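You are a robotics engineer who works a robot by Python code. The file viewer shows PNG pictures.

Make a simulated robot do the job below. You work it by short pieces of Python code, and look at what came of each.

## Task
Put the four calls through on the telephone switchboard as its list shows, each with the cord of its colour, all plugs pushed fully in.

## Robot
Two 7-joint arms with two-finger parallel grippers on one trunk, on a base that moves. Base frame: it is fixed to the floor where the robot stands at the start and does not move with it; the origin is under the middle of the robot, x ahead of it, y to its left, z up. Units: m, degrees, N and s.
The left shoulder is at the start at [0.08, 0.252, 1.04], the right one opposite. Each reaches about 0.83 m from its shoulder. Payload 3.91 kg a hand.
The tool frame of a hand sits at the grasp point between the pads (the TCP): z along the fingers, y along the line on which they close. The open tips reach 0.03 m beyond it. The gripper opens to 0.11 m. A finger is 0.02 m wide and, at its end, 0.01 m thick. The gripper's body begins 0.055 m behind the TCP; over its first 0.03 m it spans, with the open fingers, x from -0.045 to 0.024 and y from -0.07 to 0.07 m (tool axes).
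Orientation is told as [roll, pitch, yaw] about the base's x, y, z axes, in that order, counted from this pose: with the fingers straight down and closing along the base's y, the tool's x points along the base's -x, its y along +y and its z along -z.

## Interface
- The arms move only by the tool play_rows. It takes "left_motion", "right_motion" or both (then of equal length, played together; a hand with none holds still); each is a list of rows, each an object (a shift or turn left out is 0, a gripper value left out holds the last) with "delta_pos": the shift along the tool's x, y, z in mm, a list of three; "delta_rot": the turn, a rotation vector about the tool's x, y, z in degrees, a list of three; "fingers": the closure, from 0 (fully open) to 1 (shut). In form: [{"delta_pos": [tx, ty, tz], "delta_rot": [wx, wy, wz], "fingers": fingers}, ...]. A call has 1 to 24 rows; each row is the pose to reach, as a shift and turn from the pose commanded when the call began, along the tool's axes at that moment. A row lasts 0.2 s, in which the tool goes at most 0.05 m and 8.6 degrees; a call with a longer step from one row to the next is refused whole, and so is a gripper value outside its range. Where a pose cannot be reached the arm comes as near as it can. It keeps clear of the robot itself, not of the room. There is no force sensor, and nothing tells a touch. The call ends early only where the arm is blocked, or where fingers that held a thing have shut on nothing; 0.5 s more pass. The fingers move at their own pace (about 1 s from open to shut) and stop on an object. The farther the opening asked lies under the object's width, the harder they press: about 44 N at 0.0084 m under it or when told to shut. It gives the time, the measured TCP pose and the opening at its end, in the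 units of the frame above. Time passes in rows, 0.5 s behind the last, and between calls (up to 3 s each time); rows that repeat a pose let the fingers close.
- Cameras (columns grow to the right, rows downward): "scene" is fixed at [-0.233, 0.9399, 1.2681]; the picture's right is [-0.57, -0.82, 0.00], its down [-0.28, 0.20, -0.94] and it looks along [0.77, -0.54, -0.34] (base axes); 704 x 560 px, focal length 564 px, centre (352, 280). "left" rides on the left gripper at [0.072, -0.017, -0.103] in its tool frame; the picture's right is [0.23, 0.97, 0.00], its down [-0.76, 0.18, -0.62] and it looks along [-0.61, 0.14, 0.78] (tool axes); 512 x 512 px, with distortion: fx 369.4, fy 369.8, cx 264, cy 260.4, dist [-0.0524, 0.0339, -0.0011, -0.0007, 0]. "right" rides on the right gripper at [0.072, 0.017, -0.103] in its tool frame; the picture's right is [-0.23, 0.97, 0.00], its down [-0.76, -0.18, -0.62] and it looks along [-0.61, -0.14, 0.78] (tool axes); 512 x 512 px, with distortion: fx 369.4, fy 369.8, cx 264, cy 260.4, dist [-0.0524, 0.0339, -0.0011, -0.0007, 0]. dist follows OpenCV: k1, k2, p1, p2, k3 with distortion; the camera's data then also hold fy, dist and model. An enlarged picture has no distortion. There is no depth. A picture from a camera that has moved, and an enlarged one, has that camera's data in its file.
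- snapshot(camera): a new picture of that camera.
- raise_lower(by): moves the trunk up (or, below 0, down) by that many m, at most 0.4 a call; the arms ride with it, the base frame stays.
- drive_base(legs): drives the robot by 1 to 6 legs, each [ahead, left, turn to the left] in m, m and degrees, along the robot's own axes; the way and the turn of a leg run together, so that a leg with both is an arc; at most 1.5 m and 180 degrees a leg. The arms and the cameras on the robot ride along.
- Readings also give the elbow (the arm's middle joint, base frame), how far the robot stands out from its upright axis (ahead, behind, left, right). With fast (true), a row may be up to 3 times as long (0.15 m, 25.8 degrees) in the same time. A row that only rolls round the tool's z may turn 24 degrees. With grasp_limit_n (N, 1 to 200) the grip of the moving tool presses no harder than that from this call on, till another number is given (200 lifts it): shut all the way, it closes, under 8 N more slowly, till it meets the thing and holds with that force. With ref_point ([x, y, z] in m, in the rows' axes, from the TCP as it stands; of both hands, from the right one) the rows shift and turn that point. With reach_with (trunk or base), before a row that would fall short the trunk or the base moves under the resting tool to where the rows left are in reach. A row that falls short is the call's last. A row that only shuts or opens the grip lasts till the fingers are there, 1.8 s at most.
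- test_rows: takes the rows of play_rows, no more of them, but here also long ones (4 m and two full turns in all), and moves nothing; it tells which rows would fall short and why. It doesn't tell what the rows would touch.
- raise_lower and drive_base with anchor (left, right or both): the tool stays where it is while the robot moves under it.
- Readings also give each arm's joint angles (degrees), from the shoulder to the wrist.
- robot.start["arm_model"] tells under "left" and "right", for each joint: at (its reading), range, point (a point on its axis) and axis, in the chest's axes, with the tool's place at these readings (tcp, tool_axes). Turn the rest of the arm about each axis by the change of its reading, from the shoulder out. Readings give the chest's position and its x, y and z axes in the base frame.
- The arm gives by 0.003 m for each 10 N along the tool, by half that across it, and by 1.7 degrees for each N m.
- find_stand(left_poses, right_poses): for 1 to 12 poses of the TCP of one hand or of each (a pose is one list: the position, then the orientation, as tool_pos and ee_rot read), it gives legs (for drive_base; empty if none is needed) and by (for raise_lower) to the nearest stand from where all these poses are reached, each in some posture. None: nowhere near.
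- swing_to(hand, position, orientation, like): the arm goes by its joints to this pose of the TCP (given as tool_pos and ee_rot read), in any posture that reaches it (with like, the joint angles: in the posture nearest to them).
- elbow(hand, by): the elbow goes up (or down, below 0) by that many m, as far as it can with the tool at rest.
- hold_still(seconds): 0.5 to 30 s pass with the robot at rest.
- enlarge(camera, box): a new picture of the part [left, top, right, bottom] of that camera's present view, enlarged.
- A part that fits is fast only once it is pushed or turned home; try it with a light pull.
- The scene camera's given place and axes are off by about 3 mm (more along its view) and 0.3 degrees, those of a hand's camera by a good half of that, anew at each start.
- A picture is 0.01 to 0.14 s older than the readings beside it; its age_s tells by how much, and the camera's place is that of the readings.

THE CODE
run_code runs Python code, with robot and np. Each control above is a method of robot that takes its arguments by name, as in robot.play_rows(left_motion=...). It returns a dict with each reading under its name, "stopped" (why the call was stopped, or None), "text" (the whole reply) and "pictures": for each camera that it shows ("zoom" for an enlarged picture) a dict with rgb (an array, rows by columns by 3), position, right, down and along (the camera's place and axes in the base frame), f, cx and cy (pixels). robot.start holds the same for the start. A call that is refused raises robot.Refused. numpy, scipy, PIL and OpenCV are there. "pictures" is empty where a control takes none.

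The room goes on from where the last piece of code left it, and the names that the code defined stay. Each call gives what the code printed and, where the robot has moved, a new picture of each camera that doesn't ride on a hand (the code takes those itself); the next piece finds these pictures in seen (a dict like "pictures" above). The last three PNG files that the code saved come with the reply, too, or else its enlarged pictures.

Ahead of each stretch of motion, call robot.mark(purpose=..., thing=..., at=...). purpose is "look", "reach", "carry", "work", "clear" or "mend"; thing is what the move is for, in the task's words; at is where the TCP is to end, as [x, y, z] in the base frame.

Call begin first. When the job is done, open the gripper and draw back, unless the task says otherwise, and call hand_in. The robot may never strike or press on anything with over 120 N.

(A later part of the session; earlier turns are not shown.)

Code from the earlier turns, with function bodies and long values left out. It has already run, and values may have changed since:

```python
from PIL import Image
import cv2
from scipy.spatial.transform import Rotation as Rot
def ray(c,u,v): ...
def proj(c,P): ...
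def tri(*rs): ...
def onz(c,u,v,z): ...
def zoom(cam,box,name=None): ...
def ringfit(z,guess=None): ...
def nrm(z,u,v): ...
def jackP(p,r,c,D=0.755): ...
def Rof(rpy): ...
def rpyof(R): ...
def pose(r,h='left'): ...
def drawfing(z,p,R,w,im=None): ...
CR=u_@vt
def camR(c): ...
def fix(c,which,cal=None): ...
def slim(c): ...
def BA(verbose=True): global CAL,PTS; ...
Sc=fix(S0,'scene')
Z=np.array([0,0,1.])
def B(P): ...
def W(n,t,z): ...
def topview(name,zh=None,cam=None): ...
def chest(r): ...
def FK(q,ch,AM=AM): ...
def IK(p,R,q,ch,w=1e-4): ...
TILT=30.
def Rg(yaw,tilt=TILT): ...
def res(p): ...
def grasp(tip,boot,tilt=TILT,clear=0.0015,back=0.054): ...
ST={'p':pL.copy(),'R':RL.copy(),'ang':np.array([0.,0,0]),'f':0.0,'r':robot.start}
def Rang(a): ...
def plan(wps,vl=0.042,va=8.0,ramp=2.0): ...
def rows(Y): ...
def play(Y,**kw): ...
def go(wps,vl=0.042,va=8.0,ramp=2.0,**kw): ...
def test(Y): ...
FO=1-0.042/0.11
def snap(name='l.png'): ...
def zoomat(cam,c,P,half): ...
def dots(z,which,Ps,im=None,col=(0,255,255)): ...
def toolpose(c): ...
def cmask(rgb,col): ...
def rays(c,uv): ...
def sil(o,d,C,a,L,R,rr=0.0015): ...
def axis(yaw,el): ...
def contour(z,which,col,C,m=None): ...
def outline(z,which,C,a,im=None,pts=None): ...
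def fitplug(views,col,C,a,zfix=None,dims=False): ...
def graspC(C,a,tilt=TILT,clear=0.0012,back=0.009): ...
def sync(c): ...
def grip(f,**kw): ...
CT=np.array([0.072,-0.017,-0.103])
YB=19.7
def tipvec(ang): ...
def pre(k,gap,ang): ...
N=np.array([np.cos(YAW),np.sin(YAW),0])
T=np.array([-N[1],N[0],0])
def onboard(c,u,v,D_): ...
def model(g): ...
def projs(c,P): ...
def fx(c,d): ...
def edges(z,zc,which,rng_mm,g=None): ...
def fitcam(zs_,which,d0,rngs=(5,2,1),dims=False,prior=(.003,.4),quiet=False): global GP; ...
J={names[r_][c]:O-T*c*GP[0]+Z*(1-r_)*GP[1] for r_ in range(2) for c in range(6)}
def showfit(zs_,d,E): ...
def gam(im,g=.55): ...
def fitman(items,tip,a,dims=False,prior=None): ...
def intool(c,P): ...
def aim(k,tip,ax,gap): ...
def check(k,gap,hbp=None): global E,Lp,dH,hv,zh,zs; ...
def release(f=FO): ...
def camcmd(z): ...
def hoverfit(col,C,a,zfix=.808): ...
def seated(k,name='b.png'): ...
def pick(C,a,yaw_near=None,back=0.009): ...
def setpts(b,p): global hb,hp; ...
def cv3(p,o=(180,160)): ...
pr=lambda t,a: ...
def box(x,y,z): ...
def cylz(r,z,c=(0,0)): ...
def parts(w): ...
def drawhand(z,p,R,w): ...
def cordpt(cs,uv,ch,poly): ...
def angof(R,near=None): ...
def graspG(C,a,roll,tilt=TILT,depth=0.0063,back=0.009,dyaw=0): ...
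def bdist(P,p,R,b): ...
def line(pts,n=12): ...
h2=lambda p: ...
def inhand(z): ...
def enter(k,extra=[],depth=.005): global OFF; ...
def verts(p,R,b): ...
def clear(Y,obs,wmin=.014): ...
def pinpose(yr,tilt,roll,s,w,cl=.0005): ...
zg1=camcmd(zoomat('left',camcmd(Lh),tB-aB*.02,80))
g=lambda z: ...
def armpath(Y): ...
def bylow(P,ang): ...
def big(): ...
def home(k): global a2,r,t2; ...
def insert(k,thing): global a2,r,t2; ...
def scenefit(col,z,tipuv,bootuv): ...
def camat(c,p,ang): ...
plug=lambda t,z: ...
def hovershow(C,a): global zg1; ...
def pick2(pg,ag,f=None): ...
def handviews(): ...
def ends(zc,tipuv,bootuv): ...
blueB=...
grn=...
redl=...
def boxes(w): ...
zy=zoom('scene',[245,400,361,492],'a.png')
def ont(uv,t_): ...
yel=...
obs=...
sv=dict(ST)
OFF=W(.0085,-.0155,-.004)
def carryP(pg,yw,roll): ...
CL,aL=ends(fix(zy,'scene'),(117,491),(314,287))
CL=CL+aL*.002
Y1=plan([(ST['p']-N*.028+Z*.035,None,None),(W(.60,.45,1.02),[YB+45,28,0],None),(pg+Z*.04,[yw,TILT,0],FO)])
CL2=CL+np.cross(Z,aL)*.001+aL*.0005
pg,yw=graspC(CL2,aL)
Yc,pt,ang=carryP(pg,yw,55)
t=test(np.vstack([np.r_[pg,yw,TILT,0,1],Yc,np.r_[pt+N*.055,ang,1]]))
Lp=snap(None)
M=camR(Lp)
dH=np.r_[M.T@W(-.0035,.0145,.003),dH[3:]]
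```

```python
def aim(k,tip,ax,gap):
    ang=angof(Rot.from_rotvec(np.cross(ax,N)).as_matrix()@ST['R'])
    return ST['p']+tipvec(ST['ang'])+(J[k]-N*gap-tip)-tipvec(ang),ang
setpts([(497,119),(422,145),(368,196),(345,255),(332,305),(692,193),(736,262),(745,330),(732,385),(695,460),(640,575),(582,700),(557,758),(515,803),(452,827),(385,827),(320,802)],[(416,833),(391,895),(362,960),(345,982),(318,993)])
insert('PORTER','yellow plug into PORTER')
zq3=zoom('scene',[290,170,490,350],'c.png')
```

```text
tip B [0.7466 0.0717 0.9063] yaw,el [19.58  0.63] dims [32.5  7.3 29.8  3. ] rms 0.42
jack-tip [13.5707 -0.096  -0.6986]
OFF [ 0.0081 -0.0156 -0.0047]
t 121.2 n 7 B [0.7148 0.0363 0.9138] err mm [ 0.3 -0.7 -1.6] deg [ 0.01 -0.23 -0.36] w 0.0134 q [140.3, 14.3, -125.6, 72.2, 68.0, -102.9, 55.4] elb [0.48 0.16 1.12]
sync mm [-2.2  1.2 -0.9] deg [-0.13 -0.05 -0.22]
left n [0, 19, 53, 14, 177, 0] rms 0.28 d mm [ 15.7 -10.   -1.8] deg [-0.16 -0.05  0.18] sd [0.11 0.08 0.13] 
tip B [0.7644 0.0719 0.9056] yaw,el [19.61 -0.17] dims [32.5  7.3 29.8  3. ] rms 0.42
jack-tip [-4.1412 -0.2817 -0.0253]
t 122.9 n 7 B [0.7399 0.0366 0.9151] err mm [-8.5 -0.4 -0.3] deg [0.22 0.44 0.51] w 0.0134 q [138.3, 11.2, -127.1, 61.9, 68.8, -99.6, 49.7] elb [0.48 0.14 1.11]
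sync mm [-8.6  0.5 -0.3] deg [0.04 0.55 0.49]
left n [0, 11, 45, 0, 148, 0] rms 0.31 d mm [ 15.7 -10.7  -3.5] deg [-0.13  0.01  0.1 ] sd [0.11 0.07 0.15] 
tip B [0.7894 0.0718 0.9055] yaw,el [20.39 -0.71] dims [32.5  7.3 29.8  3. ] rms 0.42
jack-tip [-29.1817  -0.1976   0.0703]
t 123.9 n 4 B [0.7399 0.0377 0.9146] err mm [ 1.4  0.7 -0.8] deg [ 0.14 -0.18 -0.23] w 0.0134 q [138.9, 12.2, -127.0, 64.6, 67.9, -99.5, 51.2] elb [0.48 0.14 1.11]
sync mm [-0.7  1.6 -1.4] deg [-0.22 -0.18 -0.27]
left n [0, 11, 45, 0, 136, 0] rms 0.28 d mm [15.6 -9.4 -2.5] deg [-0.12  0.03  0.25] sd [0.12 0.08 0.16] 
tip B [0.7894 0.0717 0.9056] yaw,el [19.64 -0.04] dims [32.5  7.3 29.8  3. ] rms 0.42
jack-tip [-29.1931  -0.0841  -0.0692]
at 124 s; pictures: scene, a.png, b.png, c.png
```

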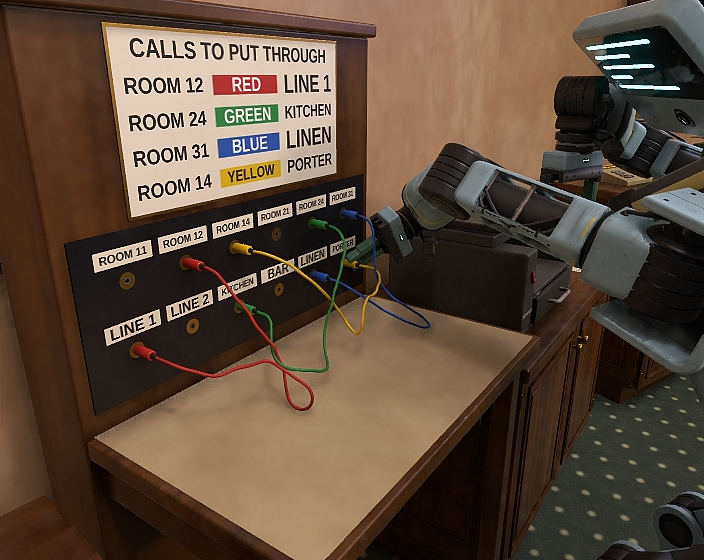

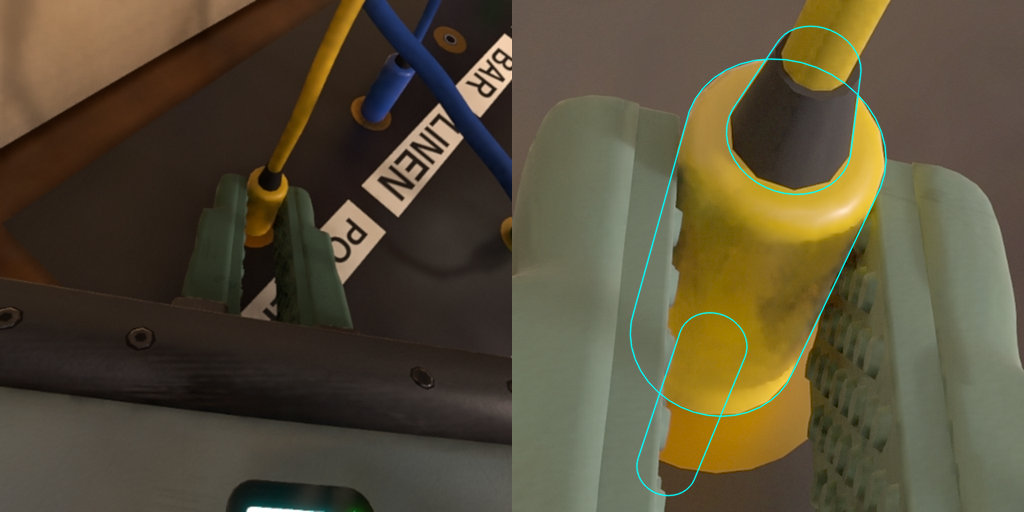

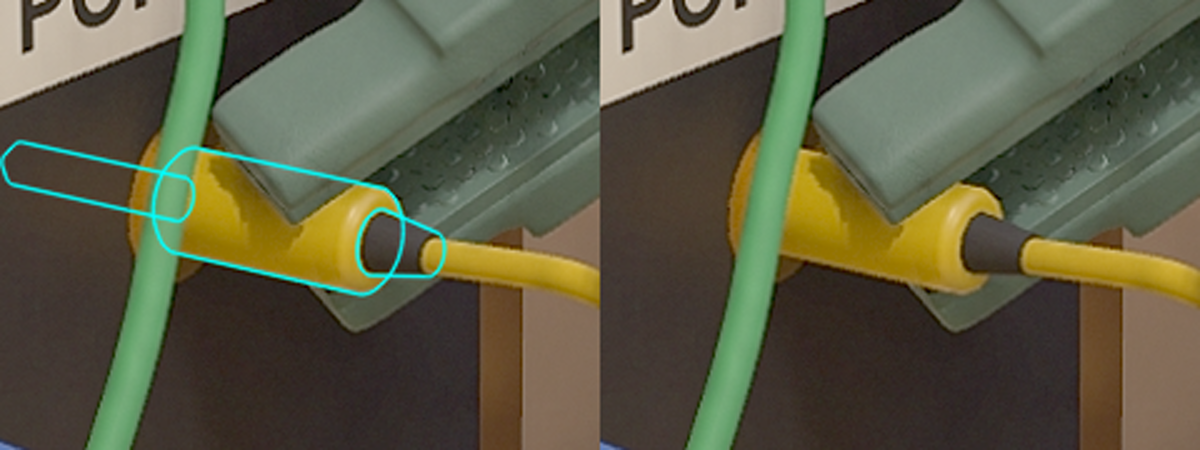

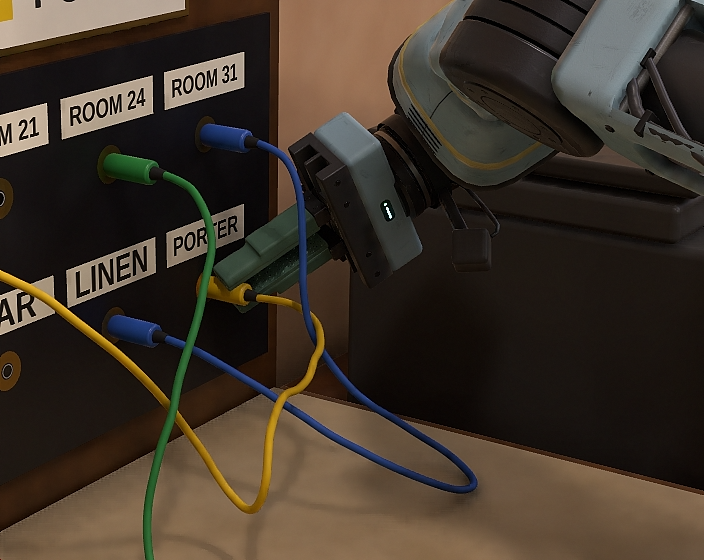

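```python
yel=line([(.726,.057,.902),(.69,.057,.90),(.655,.08,.895),(.63,.15,.87),(.60,.23,.84)])
obs['yel']=(yel,.0025); obs['PORTER']=plug(.057,.902)
ST['f']=FO
Y=plan([(ST['p']-ST['R'][:,2]*.05,None,None),(W(.655,-.015,1.0),[YB,TILT,45],.45),(W(.61,.01,1.07),[YB,TILT,25],0.)],vl=.03); ST['f']=1.; clear(Y,obs); clear(Y[-1:],obs); t=test(Y)
assert 'every row' in t['text']
robot.mark(purpose='clear',thing='yellow plug in PORTER',at=Y[-1][:3].tolist())
release(); r=play(Y)
ims=[]
for k in ['R12','LINE1','R24','KITCHEN','R31','LINEN','R14','PORTER']:
    im=seated(k,None); ims.append(cv2.putText(cv2.resize(im,(720,270),interpolation=cv2.INTER_AREA),k,(5,262),0,.7,(255,255,255),2))
Image.fromarray(np.vstack([np.hstack(ims[i:i+2]) for i in range(0,8,2)])).save('a.png')
zoom('scene',[60,10,480,430],'b.png');
```

```text
10 {'wall': (0.0095, 'f+', 0), 'desk': (0.0753, 'f-', 0), 'blue': (0.027, 'body', 0), 'grn': (0.1152, 'f+', 0), 'yel': (0.021, 'f+', 0), 'red': (0.3605, 'f+', 0), 'R24': (0.1094, 'f+', 0), 'R31': (0.0356, 'body', 0), 'R12': (0.3856, 'f+', 0), 'LINEN': (0.0808, 'f+', 0), 'PORTER': (0.0115, 'f+', 0)}
1 {'wall': (0.1343, 'f+', 0), 'desk': (0.214, 'f-', 0), 'blue': (0.0976, 'f+', 0), 'grn': (0.1333, 'f+', 0), 'yel': (0.1604, 'f-', 0), 'red': (0.3786, 'f+', 0), 'R24': (0.1383, 'f+', 0), 'R31': (0.113, 'f+', 0), 'R12': (0.3901, 'f+', 0), 'LINEN': (0.2097, 'f+', 0), 'PORTER': (0.1753, 'f-', 0)}
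every row is in reach
t 124.7 n 1 B [0.7374 0.0382 0.9145] err mm [-1.1  1.1 -0.9] deg [-0.12 -0.28  0.11] w 0.0425 q [138.8, 12.1, -127.0, 64.5, 68.0, -99.9, 51.4] elb [0.48 0.15 1.11]
t 127.1 n 10 B [0.608  0.0105 1.0707] err mm [-2.   0.5  0.7] deg [-0.14  0.18 -0.28] w 0.11 q [157.6, 27.6, -105.1, 94.7, 85.4, -106.8, 70.5] elb [0.45 0.24 1.21]
at 127 s; pictures: scene, a.png, b.png
```

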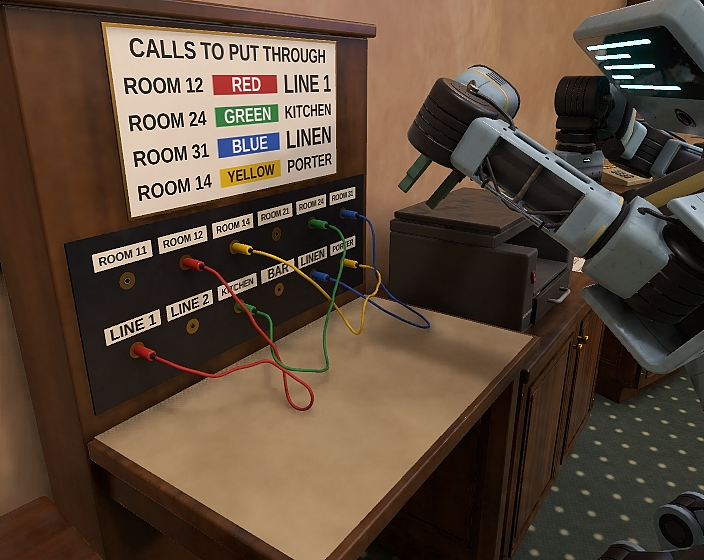

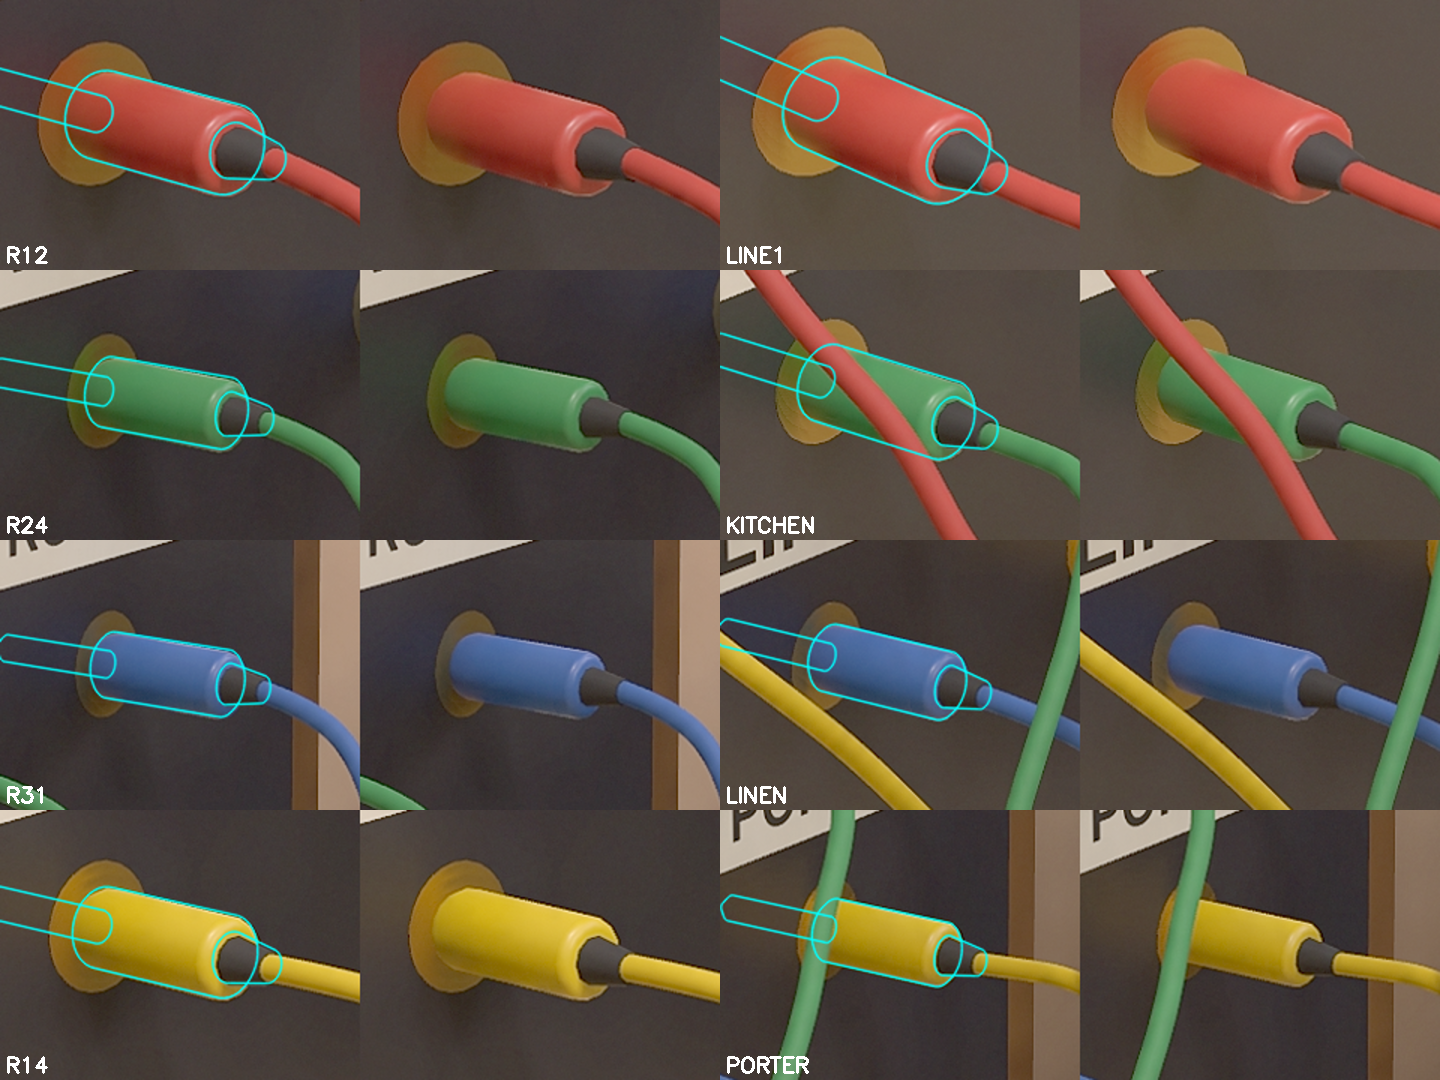

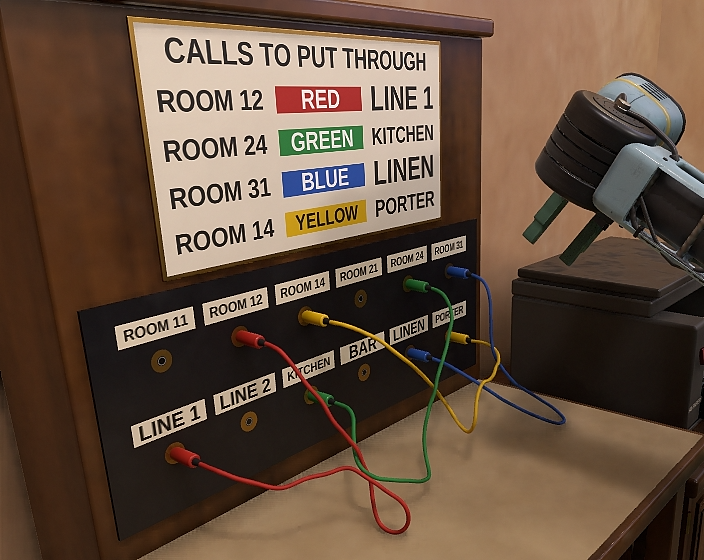

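Request:
hand_in()

```text
Handed in.
```

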